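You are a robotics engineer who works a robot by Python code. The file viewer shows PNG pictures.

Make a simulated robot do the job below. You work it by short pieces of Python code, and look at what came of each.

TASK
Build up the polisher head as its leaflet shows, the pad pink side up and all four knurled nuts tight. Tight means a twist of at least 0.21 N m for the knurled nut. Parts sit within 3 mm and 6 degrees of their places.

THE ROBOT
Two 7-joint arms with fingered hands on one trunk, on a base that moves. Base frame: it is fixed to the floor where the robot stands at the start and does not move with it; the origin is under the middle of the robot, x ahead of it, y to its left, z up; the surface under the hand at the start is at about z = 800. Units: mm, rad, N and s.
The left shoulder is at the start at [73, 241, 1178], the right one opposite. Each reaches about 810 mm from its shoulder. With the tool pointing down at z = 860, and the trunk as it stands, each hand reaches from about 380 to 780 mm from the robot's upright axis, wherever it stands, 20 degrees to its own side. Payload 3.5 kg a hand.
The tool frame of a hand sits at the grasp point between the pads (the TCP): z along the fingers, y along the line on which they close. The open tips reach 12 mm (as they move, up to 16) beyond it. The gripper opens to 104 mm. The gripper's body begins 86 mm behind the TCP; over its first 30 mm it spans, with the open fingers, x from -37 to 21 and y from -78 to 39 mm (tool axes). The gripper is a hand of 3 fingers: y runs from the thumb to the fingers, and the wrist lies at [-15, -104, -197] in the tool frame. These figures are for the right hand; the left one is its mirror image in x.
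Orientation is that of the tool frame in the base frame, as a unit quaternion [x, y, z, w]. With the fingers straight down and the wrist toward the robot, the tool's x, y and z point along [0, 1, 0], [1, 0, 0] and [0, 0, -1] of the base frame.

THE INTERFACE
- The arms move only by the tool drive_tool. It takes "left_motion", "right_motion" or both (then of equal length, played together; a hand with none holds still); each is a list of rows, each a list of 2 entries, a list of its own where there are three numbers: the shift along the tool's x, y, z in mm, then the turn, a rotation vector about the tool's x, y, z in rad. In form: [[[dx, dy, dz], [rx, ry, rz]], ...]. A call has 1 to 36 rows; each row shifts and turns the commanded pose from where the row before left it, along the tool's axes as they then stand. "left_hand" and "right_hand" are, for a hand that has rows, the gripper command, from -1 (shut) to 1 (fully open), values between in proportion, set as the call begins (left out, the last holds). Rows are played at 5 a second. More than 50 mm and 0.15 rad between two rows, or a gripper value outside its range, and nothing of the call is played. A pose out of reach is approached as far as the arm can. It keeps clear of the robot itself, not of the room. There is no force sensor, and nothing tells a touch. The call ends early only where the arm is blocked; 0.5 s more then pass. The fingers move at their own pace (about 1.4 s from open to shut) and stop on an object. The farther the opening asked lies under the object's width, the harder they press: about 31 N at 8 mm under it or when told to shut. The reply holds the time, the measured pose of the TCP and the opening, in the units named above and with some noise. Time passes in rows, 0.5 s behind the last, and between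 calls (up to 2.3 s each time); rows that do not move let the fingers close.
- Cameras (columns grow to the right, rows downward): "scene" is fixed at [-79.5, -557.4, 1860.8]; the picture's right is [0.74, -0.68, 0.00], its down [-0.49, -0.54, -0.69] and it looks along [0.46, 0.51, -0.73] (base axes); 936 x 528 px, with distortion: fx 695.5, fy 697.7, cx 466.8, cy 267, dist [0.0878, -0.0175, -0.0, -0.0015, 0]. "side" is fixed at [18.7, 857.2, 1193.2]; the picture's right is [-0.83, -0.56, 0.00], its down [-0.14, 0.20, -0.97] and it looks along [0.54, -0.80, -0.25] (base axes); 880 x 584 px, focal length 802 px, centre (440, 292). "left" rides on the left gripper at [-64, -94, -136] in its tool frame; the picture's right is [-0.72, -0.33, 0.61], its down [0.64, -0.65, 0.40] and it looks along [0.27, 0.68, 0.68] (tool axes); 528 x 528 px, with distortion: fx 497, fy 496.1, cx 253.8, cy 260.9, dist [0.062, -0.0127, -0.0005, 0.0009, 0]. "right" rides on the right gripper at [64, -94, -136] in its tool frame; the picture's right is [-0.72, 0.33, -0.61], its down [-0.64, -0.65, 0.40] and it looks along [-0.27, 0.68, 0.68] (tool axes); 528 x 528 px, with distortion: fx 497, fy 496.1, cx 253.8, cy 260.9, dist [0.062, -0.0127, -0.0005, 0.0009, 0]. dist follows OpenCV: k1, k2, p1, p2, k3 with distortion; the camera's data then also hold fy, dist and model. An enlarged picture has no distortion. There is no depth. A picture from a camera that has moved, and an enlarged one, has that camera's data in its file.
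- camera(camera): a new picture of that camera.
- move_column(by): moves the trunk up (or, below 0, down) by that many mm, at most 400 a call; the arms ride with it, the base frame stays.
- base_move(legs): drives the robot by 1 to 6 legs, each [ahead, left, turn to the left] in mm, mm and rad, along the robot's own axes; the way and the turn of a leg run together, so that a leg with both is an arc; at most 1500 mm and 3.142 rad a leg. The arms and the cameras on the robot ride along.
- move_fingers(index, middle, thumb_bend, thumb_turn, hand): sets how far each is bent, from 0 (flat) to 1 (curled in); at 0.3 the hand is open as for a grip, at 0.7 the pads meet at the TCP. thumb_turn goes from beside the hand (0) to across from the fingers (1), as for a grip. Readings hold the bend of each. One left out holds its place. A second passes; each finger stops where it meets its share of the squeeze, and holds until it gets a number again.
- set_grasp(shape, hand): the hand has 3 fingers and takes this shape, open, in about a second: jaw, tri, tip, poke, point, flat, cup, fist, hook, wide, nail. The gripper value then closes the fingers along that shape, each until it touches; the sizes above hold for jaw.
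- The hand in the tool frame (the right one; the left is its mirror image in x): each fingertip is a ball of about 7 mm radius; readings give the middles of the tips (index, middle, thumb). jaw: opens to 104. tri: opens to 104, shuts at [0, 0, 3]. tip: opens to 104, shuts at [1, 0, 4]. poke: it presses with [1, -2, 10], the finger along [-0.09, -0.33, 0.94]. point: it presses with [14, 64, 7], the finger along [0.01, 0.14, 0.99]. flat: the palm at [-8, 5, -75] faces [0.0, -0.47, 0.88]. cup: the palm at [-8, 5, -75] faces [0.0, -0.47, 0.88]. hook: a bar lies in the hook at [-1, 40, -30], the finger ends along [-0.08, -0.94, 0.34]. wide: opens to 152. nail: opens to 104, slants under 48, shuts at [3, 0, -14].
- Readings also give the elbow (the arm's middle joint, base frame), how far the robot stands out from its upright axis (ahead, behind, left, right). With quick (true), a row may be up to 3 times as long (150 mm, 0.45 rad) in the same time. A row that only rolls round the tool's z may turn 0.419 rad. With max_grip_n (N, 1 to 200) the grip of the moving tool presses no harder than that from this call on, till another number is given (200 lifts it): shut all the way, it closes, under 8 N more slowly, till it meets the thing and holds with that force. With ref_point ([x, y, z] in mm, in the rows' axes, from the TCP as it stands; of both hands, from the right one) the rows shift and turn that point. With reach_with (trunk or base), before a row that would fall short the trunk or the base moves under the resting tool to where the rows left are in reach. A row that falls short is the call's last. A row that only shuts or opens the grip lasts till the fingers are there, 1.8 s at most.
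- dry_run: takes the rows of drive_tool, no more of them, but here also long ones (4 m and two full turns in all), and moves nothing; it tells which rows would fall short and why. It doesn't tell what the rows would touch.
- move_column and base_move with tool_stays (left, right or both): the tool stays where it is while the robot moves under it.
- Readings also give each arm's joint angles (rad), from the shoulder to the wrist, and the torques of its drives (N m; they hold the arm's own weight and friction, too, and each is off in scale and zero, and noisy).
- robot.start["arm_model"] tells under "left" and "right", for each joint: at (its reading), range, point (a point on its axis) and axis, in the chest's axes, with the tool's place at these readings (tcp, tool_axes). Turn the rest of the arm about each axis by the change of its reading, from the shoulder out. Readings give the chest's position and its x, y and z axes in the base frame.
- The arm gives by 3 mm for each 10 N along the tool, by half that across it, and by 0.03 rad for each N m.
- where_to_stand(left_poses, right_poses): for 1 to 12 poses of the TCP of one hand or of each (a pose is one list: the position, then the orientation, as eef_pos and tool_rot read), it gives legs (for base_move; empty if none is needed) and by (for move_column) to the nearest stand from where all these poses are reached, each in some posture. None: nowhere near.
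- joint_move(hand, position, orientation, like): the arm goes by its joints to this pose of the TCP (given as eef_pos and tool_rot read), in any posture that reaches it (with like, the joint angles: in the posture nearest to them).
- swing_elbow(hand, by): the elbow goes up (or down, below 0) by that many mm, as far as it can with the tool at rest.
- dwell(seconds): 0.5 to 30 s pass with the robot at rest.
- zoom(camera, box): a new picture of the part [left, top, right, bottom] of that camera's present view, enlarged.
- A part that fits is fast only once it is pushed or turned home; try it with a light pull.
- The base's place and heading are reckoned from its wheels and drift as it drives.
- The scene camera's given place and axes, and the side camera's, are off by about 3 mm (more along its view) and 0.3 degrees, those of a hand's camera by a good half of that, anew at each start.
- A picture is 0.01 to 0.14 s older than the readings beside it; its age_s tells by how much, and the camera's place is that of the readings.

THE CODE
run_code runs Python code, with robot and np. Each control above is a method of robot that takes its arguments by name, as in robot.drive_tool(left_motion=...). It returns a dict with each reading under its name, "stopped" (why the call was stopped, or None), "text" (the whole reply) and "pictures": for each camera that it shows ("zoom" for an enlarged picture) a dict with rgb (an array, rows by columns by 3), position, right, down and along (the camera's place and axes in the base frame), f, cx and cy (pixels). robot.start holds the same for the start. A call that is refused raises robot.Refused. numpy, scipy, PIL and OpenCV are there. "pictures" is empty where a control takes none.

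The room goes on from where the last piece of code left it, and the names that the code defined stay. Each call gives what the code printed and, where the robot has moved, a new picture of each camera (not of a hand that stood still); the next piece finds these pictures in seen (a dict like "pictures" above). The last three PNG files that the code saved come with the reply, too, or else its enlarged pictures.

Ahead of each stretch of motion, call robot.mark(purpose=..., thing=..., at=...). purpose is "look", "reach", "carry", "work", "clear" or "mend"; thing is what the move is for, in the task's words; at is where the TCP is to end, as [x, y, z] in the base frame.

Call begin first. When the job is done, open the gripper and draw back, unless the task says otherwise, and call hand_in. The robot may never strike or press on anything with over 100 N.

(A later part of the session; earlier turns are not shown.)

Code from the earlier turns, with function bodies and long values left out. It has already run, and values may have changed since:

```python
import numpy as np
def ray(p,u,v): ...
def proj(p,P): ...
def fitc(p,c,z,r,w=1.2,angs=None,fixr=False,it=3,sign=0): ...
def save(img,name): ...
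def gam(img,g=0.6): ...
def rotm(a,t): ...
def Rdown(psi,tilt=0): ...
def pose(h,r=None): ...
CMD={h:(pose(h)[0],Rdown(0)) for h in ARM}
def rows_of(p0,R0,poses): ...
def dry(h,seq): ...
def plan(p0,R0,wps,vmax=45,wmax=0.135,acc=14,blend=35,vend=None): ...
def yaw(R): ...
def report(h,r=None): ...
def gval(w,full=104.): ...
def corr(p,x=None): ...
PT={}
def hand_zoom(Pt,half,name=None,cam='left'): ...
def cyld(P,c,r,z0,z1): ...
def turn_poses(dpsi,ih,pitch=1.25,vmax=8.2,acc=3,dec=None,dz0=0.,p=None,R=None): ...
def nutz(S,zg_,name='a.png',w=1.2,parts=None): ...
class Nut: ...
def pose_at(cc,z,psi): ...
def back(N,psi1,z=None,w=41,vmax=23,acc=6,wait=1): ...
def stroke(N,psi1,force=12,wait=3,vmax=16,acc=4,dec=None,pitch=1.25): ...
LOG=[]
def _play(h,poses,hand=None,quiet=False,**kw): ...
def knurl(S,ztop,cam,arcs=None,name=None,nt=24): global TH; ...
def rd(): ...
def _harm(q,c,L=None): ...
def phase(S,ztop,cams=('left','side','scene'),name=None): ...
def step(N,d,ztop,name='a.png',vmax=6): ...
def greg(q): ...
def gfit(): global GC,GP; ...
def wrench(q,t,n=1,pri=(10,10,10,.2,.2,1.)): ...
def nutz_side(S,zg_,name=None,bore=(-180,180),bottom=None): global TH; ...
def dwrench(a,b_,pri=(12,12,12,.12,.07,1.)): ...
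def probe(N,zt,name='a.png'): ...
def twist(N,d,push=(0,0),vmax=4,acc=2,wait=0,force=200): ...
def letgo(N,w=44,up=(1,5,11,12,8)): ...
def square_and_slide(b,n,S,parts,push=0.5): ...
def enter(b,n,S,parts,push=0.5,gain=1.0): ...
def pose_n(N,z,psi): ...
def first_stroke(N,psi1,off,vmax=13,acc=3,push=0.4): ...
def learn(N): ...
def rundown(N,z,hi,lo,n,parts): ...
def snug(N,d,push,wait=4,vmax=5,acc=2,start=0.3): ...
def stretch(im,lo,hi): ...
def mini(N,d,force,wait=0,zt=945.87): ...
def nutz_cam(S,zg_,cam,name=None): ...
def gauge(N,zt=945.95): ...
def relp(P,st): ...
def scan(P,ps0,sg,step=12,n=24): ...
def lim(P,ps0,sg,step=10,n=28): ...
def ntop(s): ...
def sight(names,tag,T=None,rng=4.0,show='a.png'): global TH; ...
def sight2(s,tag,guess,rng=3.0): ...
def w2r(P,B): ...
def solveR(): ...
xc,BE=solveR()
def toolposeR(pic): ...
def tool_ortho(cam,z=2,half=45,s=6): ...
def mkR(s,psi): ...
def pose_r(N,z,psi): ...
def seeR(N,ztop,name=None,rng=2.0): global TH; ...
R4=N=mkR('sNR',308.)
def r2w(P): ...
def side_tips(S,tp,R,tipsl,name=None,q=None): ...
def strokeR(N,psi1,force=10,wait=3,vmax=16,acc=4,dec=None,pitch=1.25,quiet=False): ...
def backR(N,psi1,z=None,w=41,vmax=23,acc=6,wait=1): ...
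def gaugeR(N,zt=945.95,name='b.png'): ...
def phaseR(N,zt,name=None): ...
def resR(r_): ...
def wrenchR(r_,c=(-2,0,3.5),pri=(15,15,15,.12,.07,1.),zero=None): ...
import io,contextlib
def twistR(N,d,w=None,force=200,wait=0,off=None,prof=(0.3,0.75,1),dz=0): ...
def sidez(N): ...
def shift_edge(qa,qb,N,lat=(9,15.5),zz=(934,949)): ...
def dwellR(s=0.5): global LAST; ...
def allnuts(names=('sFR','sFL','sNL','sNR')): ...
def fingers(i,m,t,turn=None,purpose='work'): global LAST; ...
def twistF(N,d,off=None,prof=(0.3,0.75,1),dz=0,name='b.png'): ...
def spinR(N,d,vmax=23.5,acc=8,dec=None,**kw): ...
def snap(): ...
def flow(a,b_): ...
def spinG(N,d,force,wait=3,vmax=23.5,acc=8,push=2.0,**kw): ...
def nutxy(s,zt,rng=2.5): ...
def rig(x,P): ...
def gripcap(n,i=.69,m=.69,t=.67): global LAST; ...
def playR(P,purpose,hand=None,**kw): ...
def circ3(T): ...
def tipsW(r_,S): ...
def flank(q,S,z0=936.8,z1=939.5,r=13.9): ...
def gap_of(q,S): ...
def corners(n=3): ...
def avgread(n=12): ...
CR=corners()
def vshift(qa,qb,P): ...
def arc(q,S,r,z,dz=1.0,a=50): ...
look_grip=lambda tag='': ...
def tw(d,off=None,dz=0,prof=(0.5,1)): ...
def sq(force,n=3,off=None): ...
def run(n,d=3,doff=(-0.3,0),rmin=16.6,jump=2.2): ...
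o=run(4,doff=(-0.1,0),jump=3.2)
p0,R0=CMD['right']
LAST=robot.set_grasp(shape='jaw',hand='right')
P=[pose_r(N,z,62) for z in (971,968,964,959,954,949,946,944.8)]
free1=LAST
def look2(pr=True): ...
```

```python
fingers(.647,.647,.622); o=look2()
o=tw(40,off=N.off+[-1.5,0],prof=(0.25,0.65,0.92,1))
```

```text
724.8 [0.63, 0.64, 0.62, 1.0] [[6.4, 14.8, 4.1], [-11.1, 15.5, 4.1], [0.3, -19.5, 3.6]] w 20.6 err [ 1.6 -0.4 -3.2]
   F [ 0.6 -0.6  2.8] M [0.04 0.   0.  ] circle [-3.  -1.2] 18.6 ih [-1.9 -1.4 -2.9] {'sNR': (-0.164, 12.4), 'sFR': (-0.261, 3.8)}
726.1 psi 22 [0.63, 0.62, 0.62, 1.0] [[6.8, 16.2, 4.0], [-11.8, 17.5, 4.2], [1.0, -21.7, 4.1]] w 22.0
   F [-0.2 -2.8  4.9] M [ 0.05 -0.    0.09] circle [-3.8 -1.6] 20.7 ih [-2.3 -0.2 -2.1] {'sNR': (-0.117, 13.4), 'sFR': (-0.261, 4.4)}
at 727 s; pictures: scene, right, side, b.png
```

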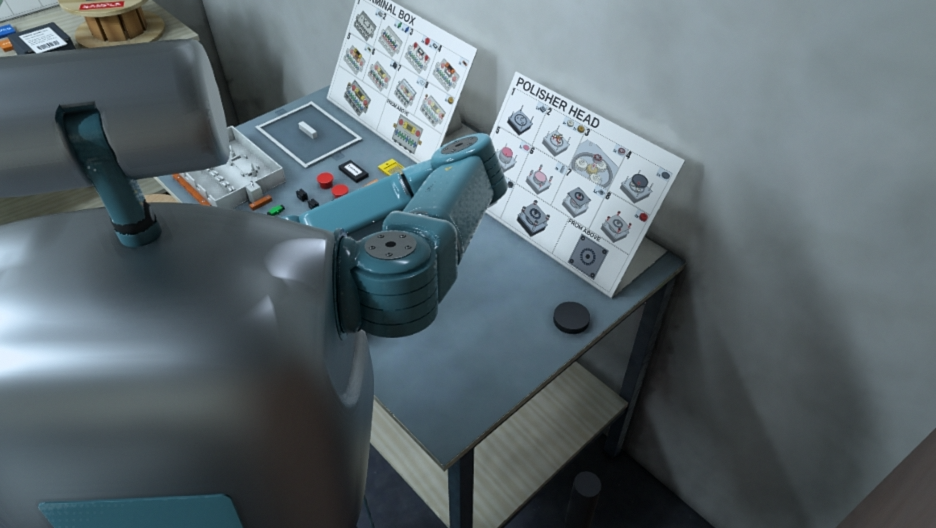

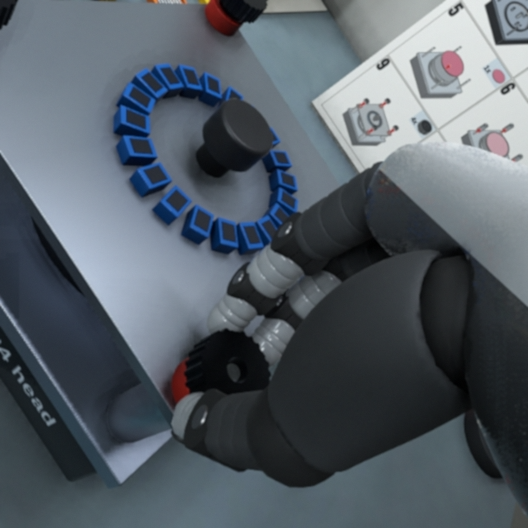

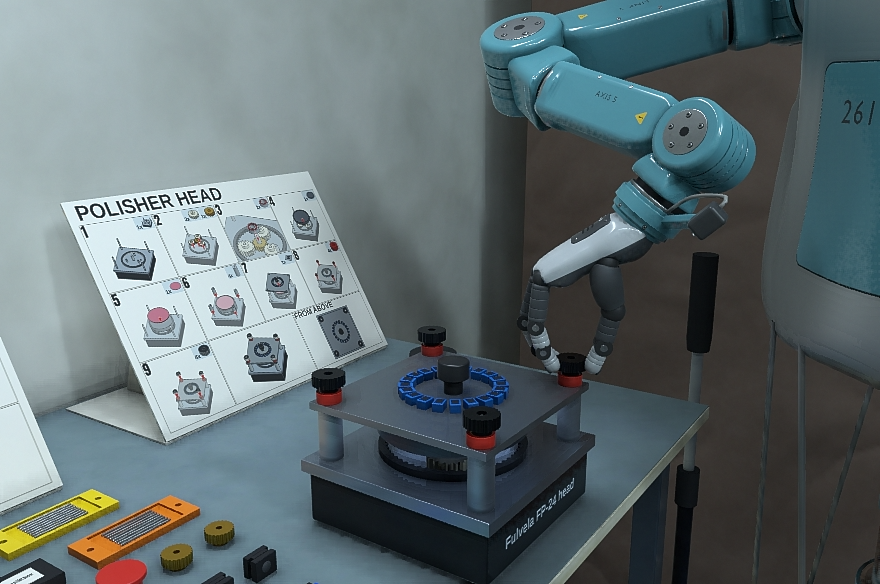

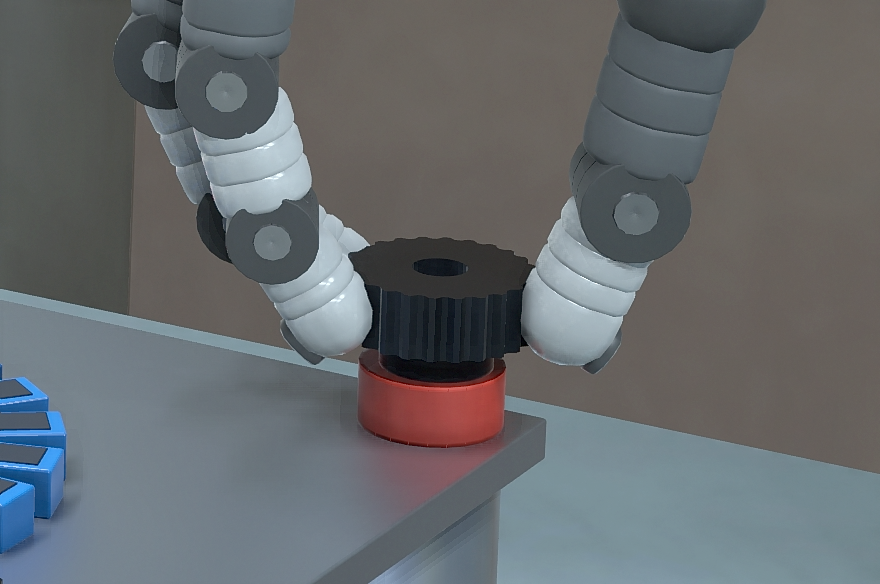

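```python
RN=N
M=mkR('sFR',50); M.err={50.:np.array([1.5,-0.6,-2.8])}; M.off=np.array([-1.3,-0.8]); M.z=962
p0,R0=CMD['right']; a=pose_r(N,968,25); b=pose_r(M,966,50)
P=[(p0,R0)]*3+[pose_r(N,952,N.psi),pose_r(N,963,N.psi+1)]
for t in (0.04,0.14,0.3,0.5,0.7,0.86,0.96,1):
    P.append((a[0]+(b[0]-a[0])*t+[0,0,8*np.sin(np.pi*t)],Rdown(25+25*t)))
P.append(pose_r(M,962,50))
playR(P,'reach',hand=gval(42),max_grip_n=200,quiet=True); N=M
print(LAST['clock'],LAST['right_fingertips'],(pose('right')[0]-CMD['right'][0]).round(1),LAST['right_joint angles']); allnuts(); seeR(N,946.0,rng=3,name='c.png');
```

```text
730.6 [[5.4, 28.4, 3.9], [-11.3, 28.5, 3.3], [0.0, -28.8, 3.7]] [ 2.  -1.1 -2.5] [1.658, 0.93, -2.087, 2.096, 0.593, -1.021, 1.559]
730.6 {'sFR': (np.float64(-0.173), (4.7, 0.168)), 'sFL': (np.float64(-0.179), (4.0, 0.178)), 'sNL': (np.float64(-0.068), (10.4, 0.168)), 'sNR': (np.float64(-0.074), (13.6, 0.168))}
nut seen at [-0.51 -1.46] res 0.07 in hand [-1.15  0.61 14.99] tcp err [ 0.1  -3.06 -3.82]
at 731 s; pictures: scene, right, side, c.png
```

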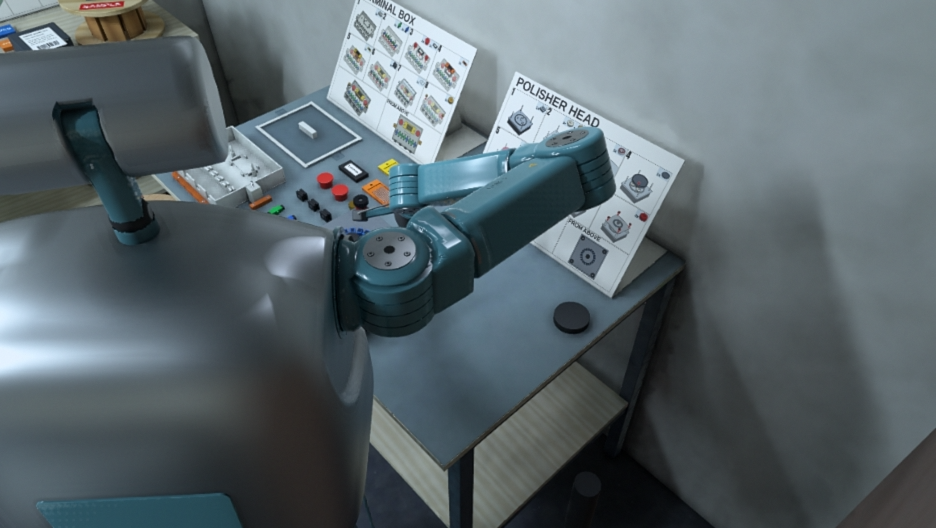

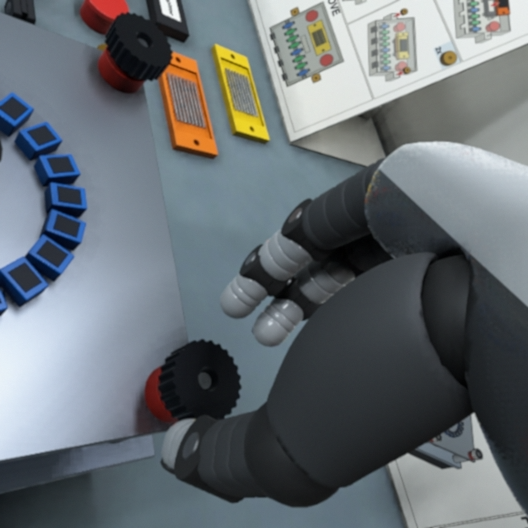

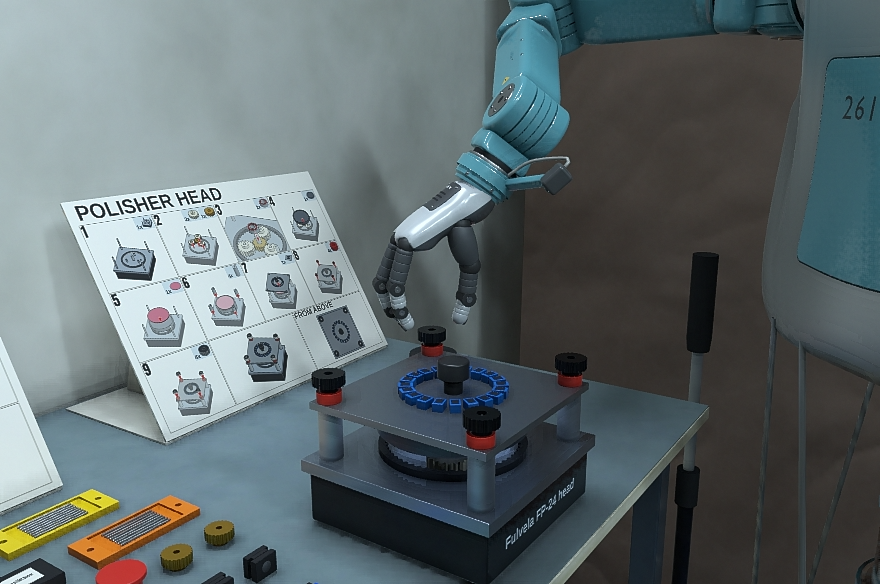

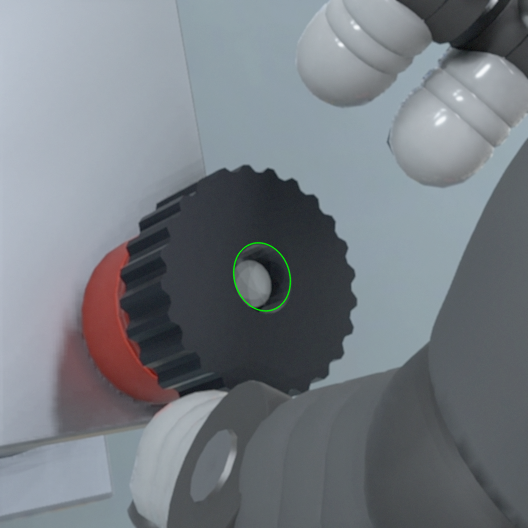

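```python
N.off=np.array([-1.9,-2.5]); P=[pose_r(N,z,50) for z in (958,952,947,944.8)]
playR(P,'reach',hand=gval(39),quiet=True); N.z=944.8; free1=LAST; print((pose('right')[0]-CMD['right'][0]).round(1)); seeR(N,946.0,rng=3)
fingers(.646,.646,.62); o=look2()
```

```text
[ 1.2 -0.3 -2.3]
nut seen at [ 1.15 -0.82] res 0.11 in hand [-3.04 -1.39 -1.31] tcp err [ 1.08 -1.54 -2.94]
733.0 [0.63, 0.63, 0.62, 0.99] [[5.9, 15.8, 4.2], [-11.2, 15.5, 3.9], [3.7, -21.5, 3.5]] w 21.7 err [ 1.2  0.7 -1.6]
   F [-1.2  0.7  2.9] M [ 0.02  0.01 -0.05] circle [-2.3 -2.4] 20.0 ih [-3.8 -1.3 -0.7] {'sFR': (-0.218, 7.2), 'sFL': (-0.233, 4.9)}
at 736 s; pictures: scene, right, side, b.png
```

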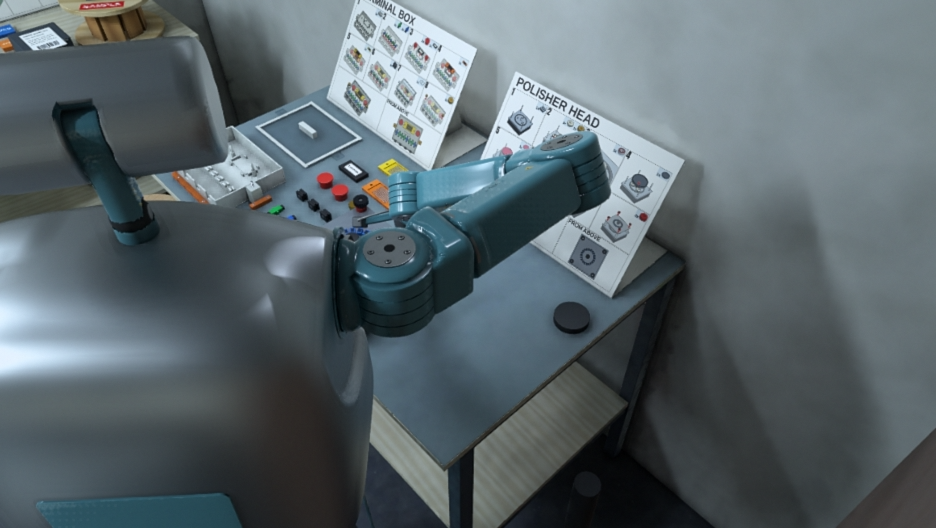

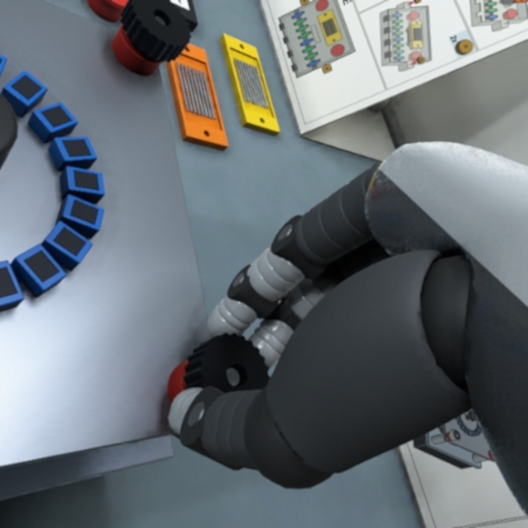

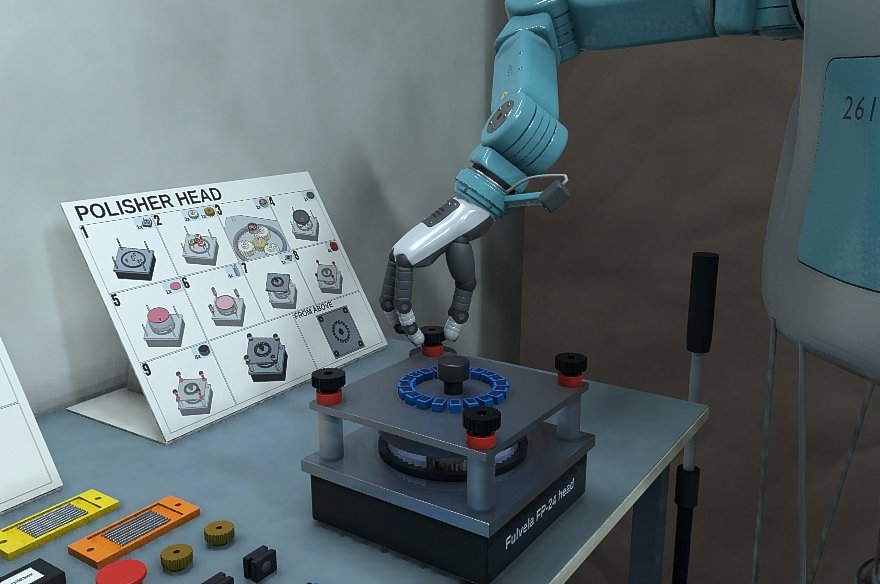

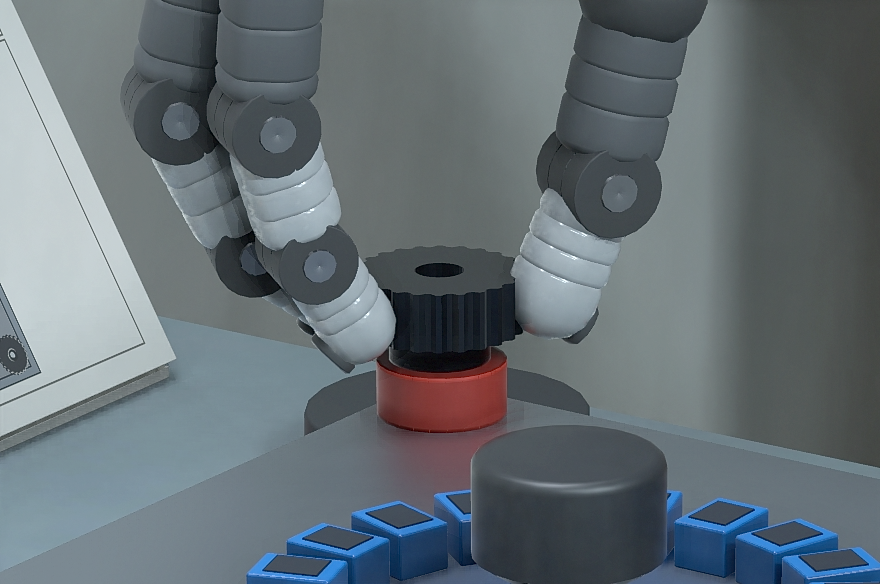

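```python
for k in range(2): allnuts()
for s in ('sFR','sFL','sNL','sNR'): nutz_cam(PT[s],930.1,'side')
CV=corners(1)
for s in CV:
    S=PT[s]; o={}
    for nm,(r_,z_,dz) in {'nutbot':(14,936.1,1.2),'coltop':(11,930.2,.6),'colbot':(11,920.2,1.)}.items(): o[nm]=vshift(CV[s],CR[s],arc(CV[s],S,r_,z_,dz))
    print(s,o)
hand_zoom(np.r_[399,272,900],130,'a.png','side');
```

```text
733.0 {'sFR': (np.float64(-0.199), (13.4, 0.104)), 'sFL': (np.float64(-0.223), (7.0, 0.177)), 'sNL': (np.float64(-0.106), (10.5, 0.171)), 'sNR': (np.float64(-0.12), (13.8, 0.152))}
733.0 {'sFR': (np.float64(-0.262), (3.3, 0.082)), 'sFL': (np.float64(-0.255), (7.5, 0.174)), 'sNL': (np.float64(-0.119), (10.5, 0.171)), 'sNR': (np.float64(-0.156), (14.0, 0.15))}
side gap -0.257 lat [0.05 0.03] res 0.07
side gap -0.254 lat [0.03 0.02] res 0.07
side gap -0.119 lat [0.08 0.05] res 0.06
side gap -0.167 lat [0.14 0.06] res 0.11
sFR {'nutbot': -0.005, 'coltop': 0.02, 'colbot': 0.01}
sFL {'nutbot': -0.055, 'coltop': 0.065, 'colbot': 0.04}
sNL {'nutbot': 0.045, 'coltop': -0.05, 'colbot': -0.075}
sNR {'nutbot': 0.02, 'coltop': 0.045, 'colbot': 0.025}
at 742 s; pictures: a.png
```

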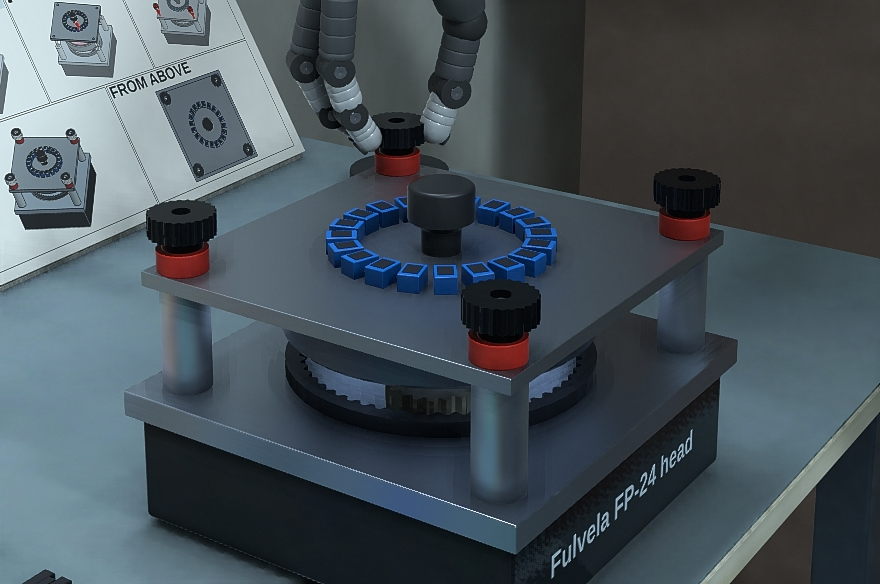

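```python
P=[CMD['right']]*2; playR(P,'mend',hand=gval(40),quiet=True); print(LAST['clock'],LAST['right_fingertips']); a=allnuts()
for s in ('sFR','sFL','sNL','sNR'): nutz_cam(PT[s],930.1,'side')
hand_zoom(np.r_[N.S[:2],942],24,'b.png','side');
```

```text
743.6 [[5.6, 26.8, 4.1], [-11.4, 26.9, 3.8], [0.3, -28.2, 3.0]]
743.6 {'sFR': (np.float64(-0.158), (3.9, 0.169)), 'sFL': (np.float64(-0.181), (7.6, 0.171)), 'sNL': (np.float64(-0.066), (10.6, 0.17)), 'sNR': (np.float64(-0.073), (14.1, 0.159))}
side gap -0.155 lat [0.06 0.04] res 0.07
side gap -0.183 lat [0.03 0.03] res 0.06
side gap -0.066 lat [0.08 0.05] res 0.05
side gap -0.067 lat [0.14 0.06] res 0.11
at 744 s; pictures: scene, right, side, b.png
```

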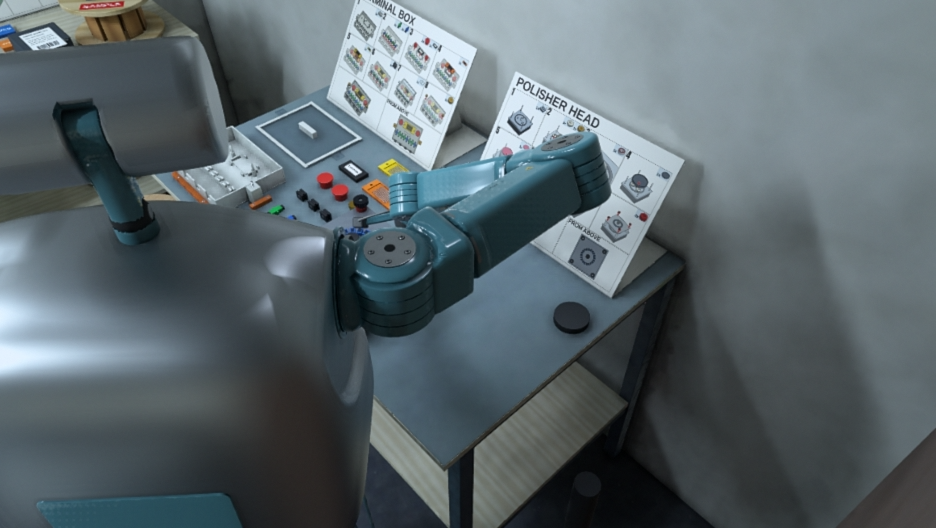

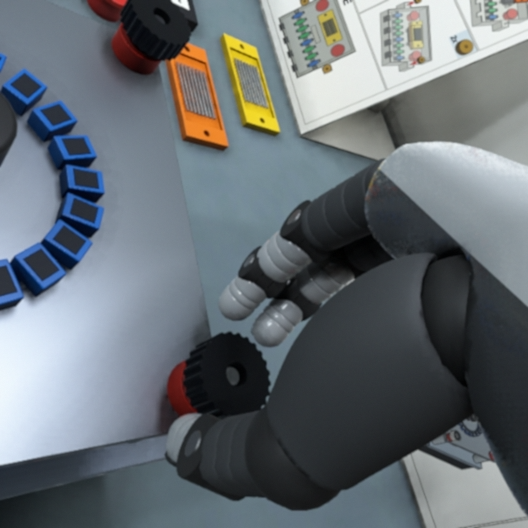

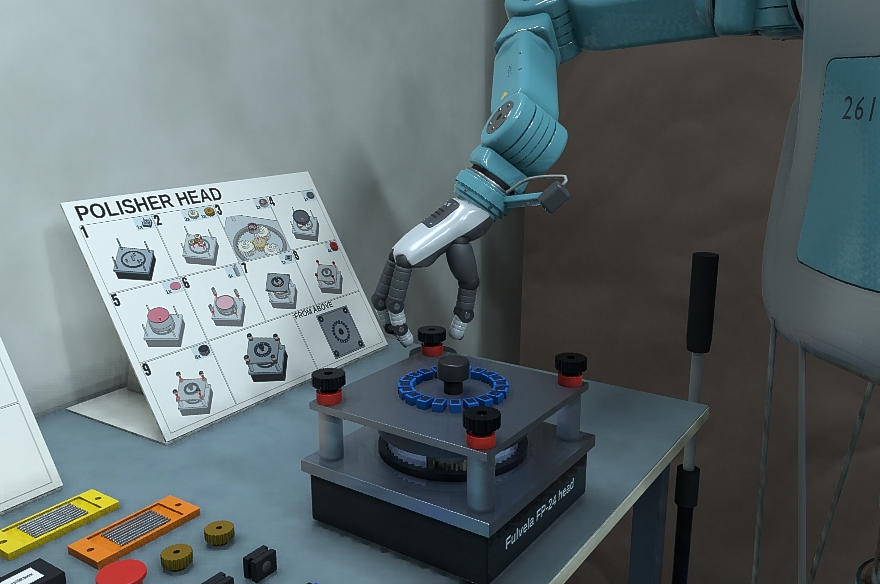

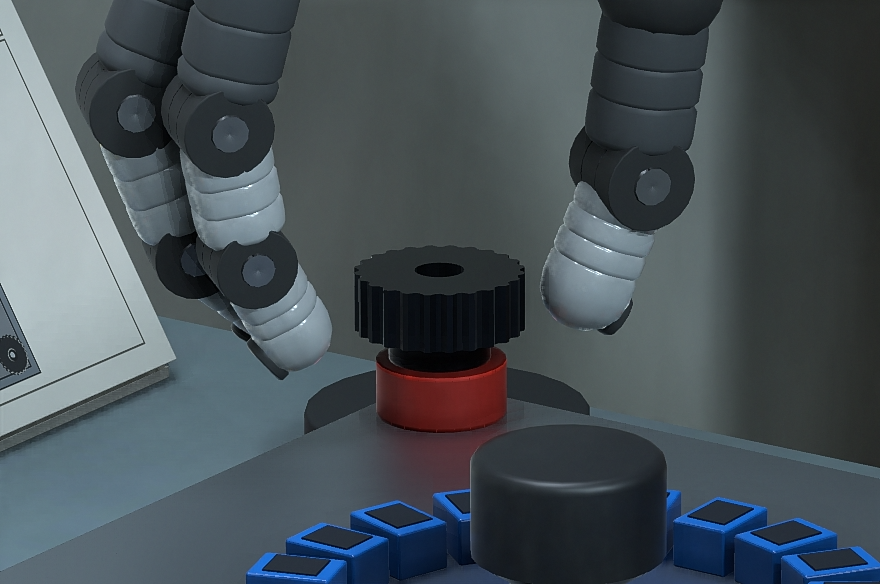

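```python
def quick_state():
    with contextlib.redirect_stdout(io.StringIO()): w=wrenchR(LAST,c=(-2,-1,3),zero=resR(free1))
    c_,r_=circ3(LAST['right_fingertips'])
    print(LAST['clock'],'psi',N.psi,LAST['right_bend'][:3],LAST['right_fingertips'],'w',LAST['right_gripper_width'],'| F',w[:3].round(1),'Mz %.2f'%w[5],'circle',c_,r_)
    return w,c_,r_
def nutstate():
    with contextlib.redirect_stdout(io.StringIO()):
        q=corr(hand_zoom(np.r_[N.S[:2],938.1],22,None,'side')); c=np.r_[N.S[:2],946.1]
        cc,rr,res=fitc(q,c,c[2],4.35,w=1.5,fixr=True); o,d=ray(q,*proj(q,cc)); t=((N.S[:2]-o[:2])@d[:2])/(d[:2]@d[:2]); z=(o+t*d)[2]
        h=_harm(q,np.r_[N.S[:2]+[0,.05],z]); ph=float(np.degrees(np.angle(h))/24%15)
    print('      nut gap %.3f phase %.1f (%.2f)'%(z-946.2,ph,abs(h))); return z-946.2,ph,q
def letgoR(purpose='work',w=40):
    playR([CMD['right']],purpose,hand=gval(w),max_grip_n=200,quiet=True)
def stepR(d,doff=(0,0),prof=(0.5,1),wait=0,**kw):
    o0=N.off.copy(); P=[pose_r(N,N.z,N.psi)]*wait
    for t in prof: N.off=o0+np.array(doff)*t; P.append(pose_r(N,N.z,N.psi-d*t))
    playR(P,'work',quiet=True,**kw); N.psi-=d; N.turned+=d
    return quick_state()
free1=LAST; nutstate()
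w,c_,r_=stepR(0,doff=(1.6,0.4),prof=(.5,1,1,1),hand=-1,max_grip_n=26)
if not 17.4<r_<19.7: letgoR('mend'); print('let go')
g=nutstate(); save(gam(g[2]['rgb'],.7),'b.png')
```

```text
nut gap -0.156 phase 4.0 (0.17)
STOPPED clock: 745.9
left_eef_pos: [-98.4, 597.6, 1113.0]
left_tool_rot: [0.986, 0.167, -0.001, -0.003]
left_gripper_width: 42.6
left_shape: jaw
left_bend: [0.54, 0.54, 0.54, 1.0]
left_fingertips: [[-6.7, 28.2, 4.3], [10.7, 27.7, 3.7], [0.0, -28.6, 2.6]]
left_joint angles: [2.086, 1.164, -2.194, 1.201, 2.351, -1.784, -2.105]
left_joint torques: [10.51, -4.16, 2.69, -1.21, 0.63, -0.26, 0.13]
left_elbow: [-268.7, 466.1, 1339.1]
right_eef_pos: [470.0, 206.6, 951.1]
right_tool_rot: [0.338, 0.941, 0.004, 0.0]
right_gripper_width: 4.1
right_shape: jaw
right_bend: [0.76, 0.73, 0.78, 1.0]
right_fingertips: [[4.9, -7.0, -3.8], [-11.4, -1.0, -2.0], [-2.0, 15.1, -9.7]]
right_joint angles: [1.613, 0.916, -2.075, 2.072, 0.545, -1.0, 1.581]
right_joint torques: [6.29, 0.78, 4.63, 1.95, -0.17, -0.11, 0.02]
right_elbow: [514.9, -111.7, 1276.0]
right joints allow a turn about the tool's z of: [1.92, -0.698]
trunk travel left (down, up): [-390.0, 365.0]
robot x, y, heading: [-1.2, 4.4, 0.86]
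stands out: [510.0, 240.0, 609.0, 536.0]
chest position: [15.4, 18.9, 1295.1]
chest axes: [[0.6503, 0.7567, -0.0669], [-0.7585, 0.6517, -0.0005], [0.0432, 0.051, 0.9978]]
stopped in row 4 (right hand): the arm was blocked; the commanded pose is now the measured one
right t 745.9 pos [470.  206.6 951.1] err [-3.62  5.2   3.5 ] yaw 50.5 roterr(mrad) [ 7.5 -2.7  8.5] w 4.1 stopped stopped in row 4 (right hand): the arm was blocked; the commanded pose is now the measured one
   q [1.613, 0.916, -2.075, 2.072, 0.545, -1.0, 1.581] tq [6.29, 0.78, 4.63, 1.95, -0.17, -0.11, 0.02] tips [[4.9, -7.0, -3.8], [-11.4, -1.0, -2.0], [-2.0, 15.1, -9.7]] chest [15.4, 18.9, 1295.1]
Traceback (most recent call last):
  File "code242", line 4, in playR
    robot.mark(purpose=purpose,thing='knurled nut',at=r2w(P[-1][0]).tolist()); r=play('right',P,hand,**kw)
                                                                                 ~~~~^^^^^^^^^^^^^^^^^^^^^
  File "code25", line 15, in play
    r=_play(h,poses,hand,quiet,**kw)
  File "code129", line 4, in _play
    r=_play0(h,poses,hand,quiet,**kw); LOG.append({**{k:v for k,v in r.items() if k not in('pictures','text')},'cmd':CMD[h],'hand':hand}); return r
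  File "code17", line 44, in play
    print('STOPPED',r['text']); report(h); raise RuntimeError('stopped')
                                           ^^^^^^^^^^^^^^^^^^^^^^^^^^^^^
RuntimeError: stopped
at 746 s; pictures: scene, right, side, 3598_zoom.png
```

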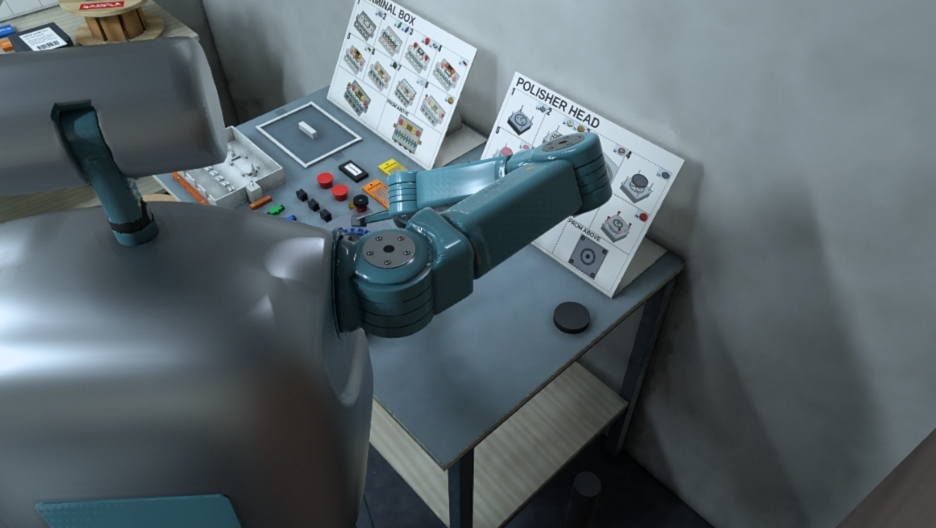

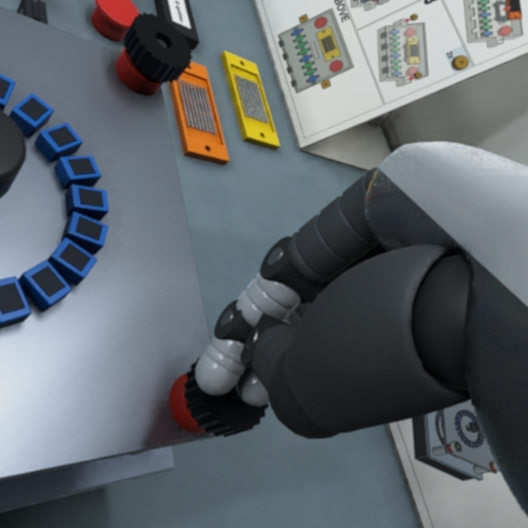

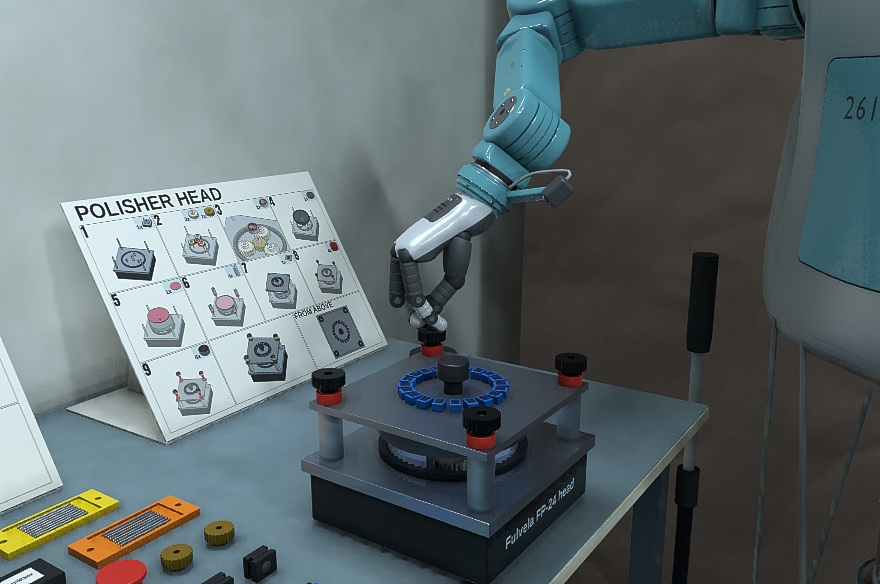

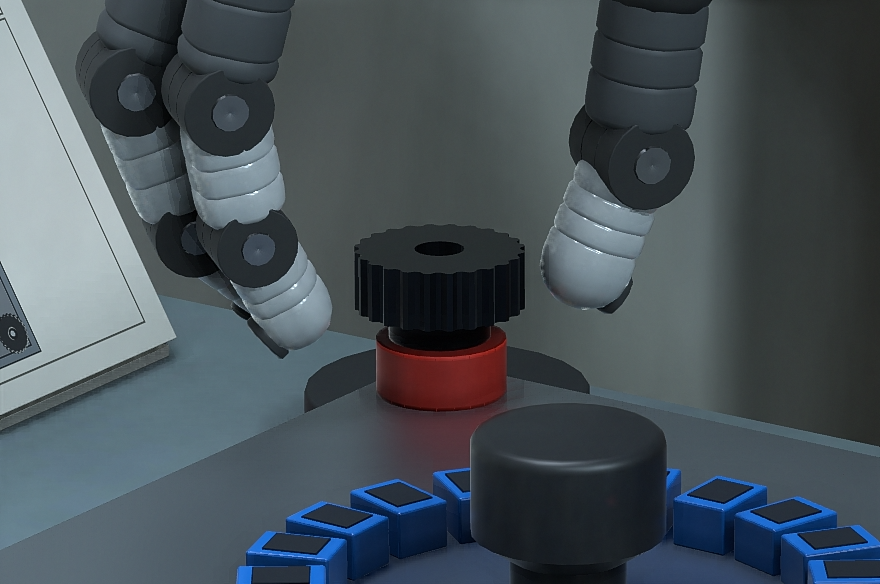

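```python
print(CMD['right'][0],pose('right')[0])
CMD['right']=pose('right'); p0,R0=CMD['right']
P=[(p0+[0,0,dz],R0) for dz in (5,13,20,24)]
playR(P,'mend',quiet=True); print(LAST['clock'],LAST['right_fingertips'],pose('right')[0]); allnuts()
for s in ('sFR','sFL','sNL','sNR'): nutz_cam(PT[s],930.1,'side')
hand_zoom(np.r_[N.S[:2],952],30,'b.png','side');
```

```text
[473.62 201.4  947.6 ] [470.  206.6 951.1]
748.0 [[5.3, -9.6, -1.9], [-10.9, -4.9, -0.9], [-0.8, 18.1, -8.5]] [469.8 204.2 971.9]
748.0 {'sFR': (np.float64(-0.157), (3.6, 0.17)), 'sFL': (np.float64(-0.18), (8.0, 0.168)), 'sNL': (np.float64(-0.068), (10.9, 0.178)), 'sNR': (np.float64(-0.073), (14.7, 0.155))}
side gap -0.161 lat [0.05 0.04] res 0.07
side gap -0.175 lat [0.02 0.02] res 0.06
side gap -0.067 lat [0.08 0.05] res 0.04
side gap -0.077 lat [0.15 0.07] res 0.11
at 748 s; pictures: scene, right, side, b.png
```

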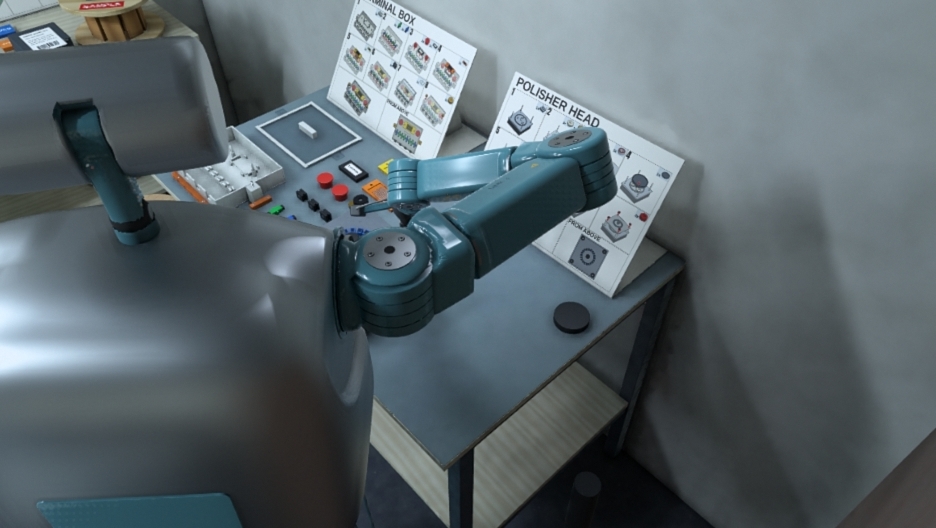

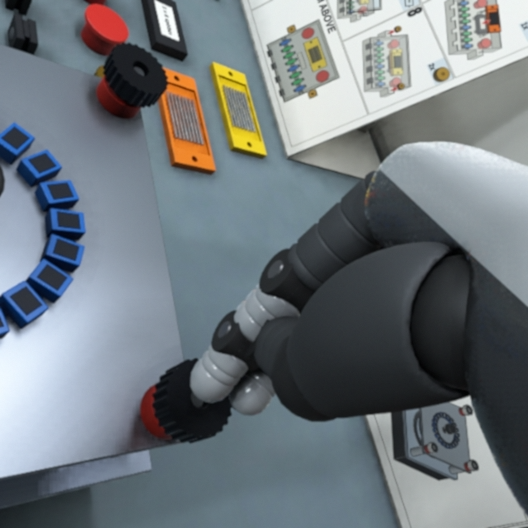

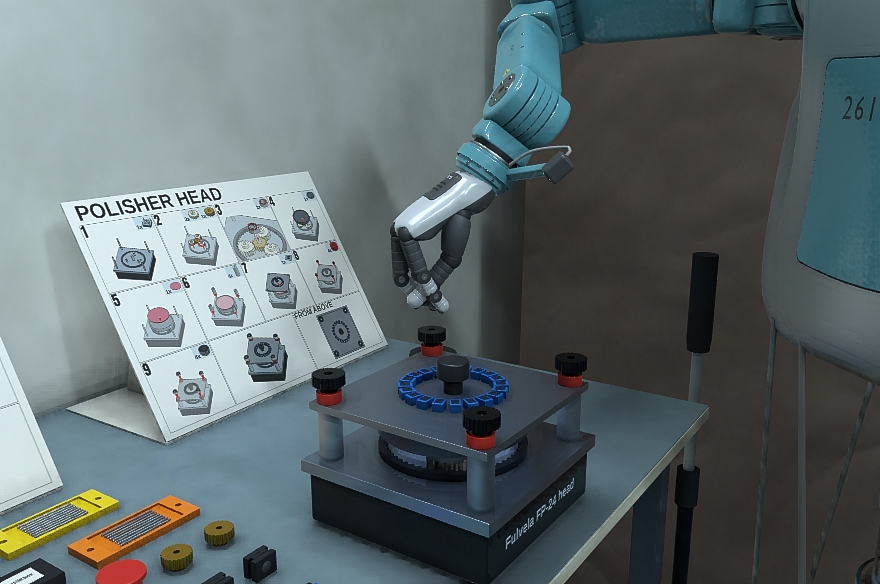

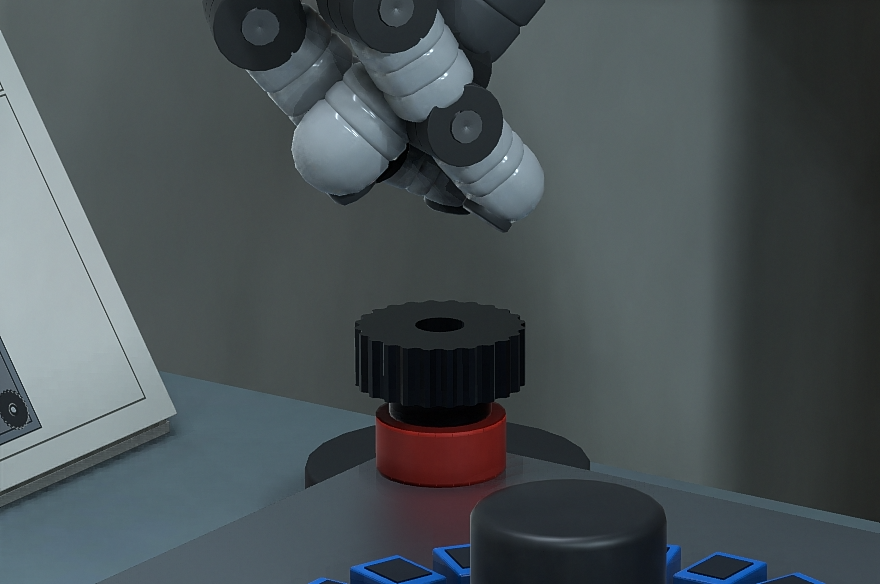

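```python
print(CMD['left'][0],yaw(CMD['left'][1]),pose('left')[0])
SL=w2r(np.r_[PT['sNL'][:2],946.1],BE); print(SL)
for ps in (-20,0,20,40):
    p0,R0=CMD['left']; y0=yaw(R0); tgt=np.r_[SL[:2],985]; P=[]
    for t in np.linspace(0,1,17)[1:]:
        s=t*t*(3-2*t); P.append((p0+(tgt-p0)*[s,s,s**2.5],Rdown(y0+(ps-y0)*s)))
    P+=[(np.r_[SL[:2],z],Rdown(ps)) for z in (970,955)]
    print(ps,dry('left',P)['text'][:300])
```

```text
[ -97.63  603.66 1110.  ] -70.78292539826228 [ -98.3  597.6 1113.4]
[312.95 358.08 946.1 ]
-20 every row is in reach
left fingertips at the last pose, as now bent (base frame): [[336.0, 338.0, 951.0], [342.0, 354.0, 952.0], [284.0, 363.0, 953.0]]
0 every row is in reach
left fingertips at the last pose, as now bent (base frame): [[340.0, 347.0, 951.0], [340.0, 364.0, 952.0], [283.0, 353.0, 953.0]]
20 every row is in reach
left fingertips at the last pose, as now bent (base frame): [[340.0, 358.0, 952.0], [334.0, 374.0, 952.0], [284.0, 344.0, 953.0]]
40 every row is in reach
left fingertips at the last pose, as now bent (base frame): [[337.0, 367.0, 952.0], [326.0, 380.0, 952.0], [290.0, 335.0, 953.0]]
at 748 s; pictures: scene, side
```

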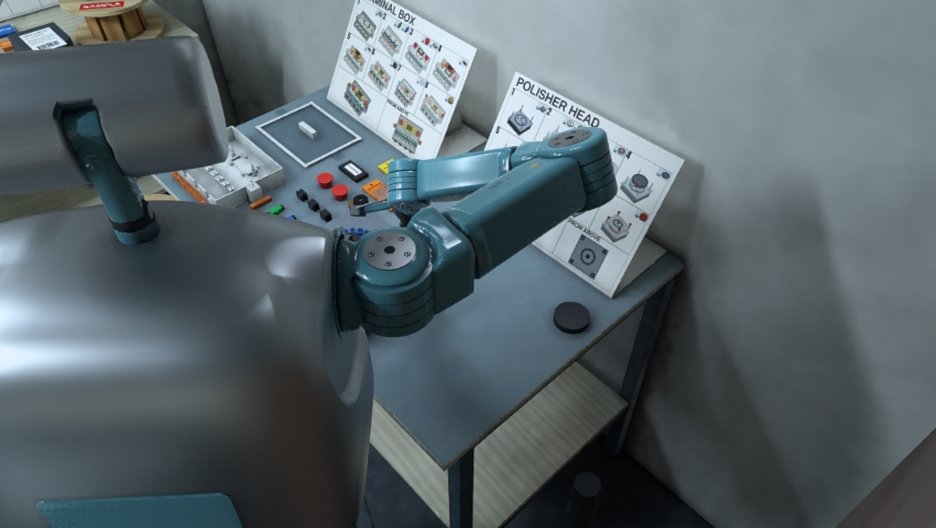

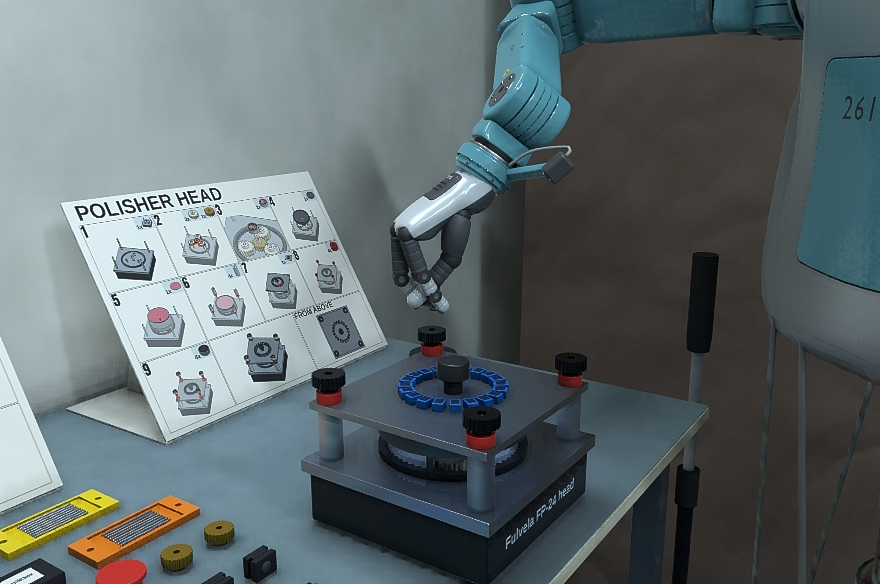

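```python
CMD['left']=(np.mean([r_['left_eef_pos'] for r_ in LOG[-6:]],0),pose('left')[1])
def both2(pl,pr,lh=None,rh=None,purpose='reach',thing='top plate',**kw):
    global LAST
    n=max(len(pl),len(pr)); pl=list(pl)+[pl[-1]]*(n-len(pl)); pr=list(pr)+[pr[-1]]*(n-len(pr))
    a=dict(left_motion=rows_of(*CMD['left'],pl),right_motion=rows_of(*CMD['right'],pr)); d=robot.dry_run(**a)['text']
    if 'short' in d: print(d); raise RuntimeError('short')
    if lh is not None: a['left_hand']=lh
    if rh is not None: a['right_hand']=rh
    robot.mark(purpose=purpose,thing=thing,at=r2w(pl[-1][0]).tolist())
    r=robot.drive_tool(**a,**kw); LAST=r; CMD['left']=pl[-1]; CMD['right']=pr[-1]; LOG.append({**{k:v for k,v in r.items() if k not in('pictures','text')},'cmd':CMD['right'],'hand':rh})
    if r['stopped']: print('STOPPED',r['text']); raise RuntimeError('stopped')
    return r
def steady_pose(h,W,psi,tilt=12,err=(0,0,0)):
    R=Rdown(psi)@rotm(np.array([1.,0,0]),-np.radians(tilt)); tip=np.array([2.2 if h=='left' else -2.2,58.3,3.3])
    return (w2r(W,BE)-R@tip-np.array(err),R)
WL=np.array([356,348,927.]); a=steady_pose('left',WL+[0,0,75],-10); b=steady_pose('left',WL+[0,0,30],-10)
pl=plan(*CMD['left'],[(np.r_[a[0][:2]+[-60,30],1075],Rdown(-20)@rotm(np.array([1.,0,0]),-.15),60),(a[0],a[1],30),b],vmax=42)
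N.off=np.array([-0.8,-2.3]); p0,R0=CMD['right']; c=pose_r(N,968,50)
pr=[(p0,R0)]*4+plan(p0,R0,[c],vmax=3,acc=1.5)
print(len(pl),len(pr)); both2(pl,pr,lh=1,rh=gval(40),max_grip_n=200); N.z=968; N.psi=50
report('left'); report('right')
tp,R=pose('left'); q=corr(hand_zoom(np.r_[WL[:2],945],60,None,'side')); save(side_tips(WL,r2w(tp),rotm(np.array([0,0,1.]),-BE[2])@R,LAST['left_fingertips'],q=q),'b.png')
print([r2w(tp+R@np.array(t)).round(1) for t in LAST['left_fingertips']]); seeR(N,946.0,rng=4)
```

```text
15 8
left t 751.5 pos [293.4 360.8 948.6] err [ 0.55 -1.05  0.49] yaw -10.0 roterr(mrad) [ 1.5  1.6 -0.5] w 98.7 stopped None
   q [1.894, 0.244, -2.562, 1.778, 2.548, 0.304, -0.623] tq [13.73, -0.32, 1.78, -0.99, -0.05, 0.71, 0.1] tips [[-6.3, 58.8, 3.4], [10.6, 58.9, 3.9], [-1.0, -58.9, 2.1]] chest [16.2, 18.8, 1292.7]
right t 751.5 pos [473.6 200.3 969.3] err [ 0.24 -1.58 -1.5 ] yaw 49.8 roterr(mrad) [-4.3  5.8 -4.2] w 38.2 stopped None
   q [1.662, 0.953, -2.056, 2.11, 0.621, -1.026, 1.531] tq [7.72, 0.25, 7.25, 1.93, -0.82, 0.18, 0.04] tips [[5.9, 27.1, 3.7], [-10.3, 26.8, 4.3], [0.0, -27.9, 2.9]] chest [16.2, 18.8, 1292.7]
[array([355.5, 338.5, 957.4]), array([358.8, 355. , 956.9]), array([243. , 365.2, 934.4])]
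nut seen at [-0.38  0.24] res 0.08 in hand [-1.64  0.28 21.8 ] tcp err [-1.06 -1.77 -2.99]
at 752 s; pictures: scene, right, left, side, b.png
```

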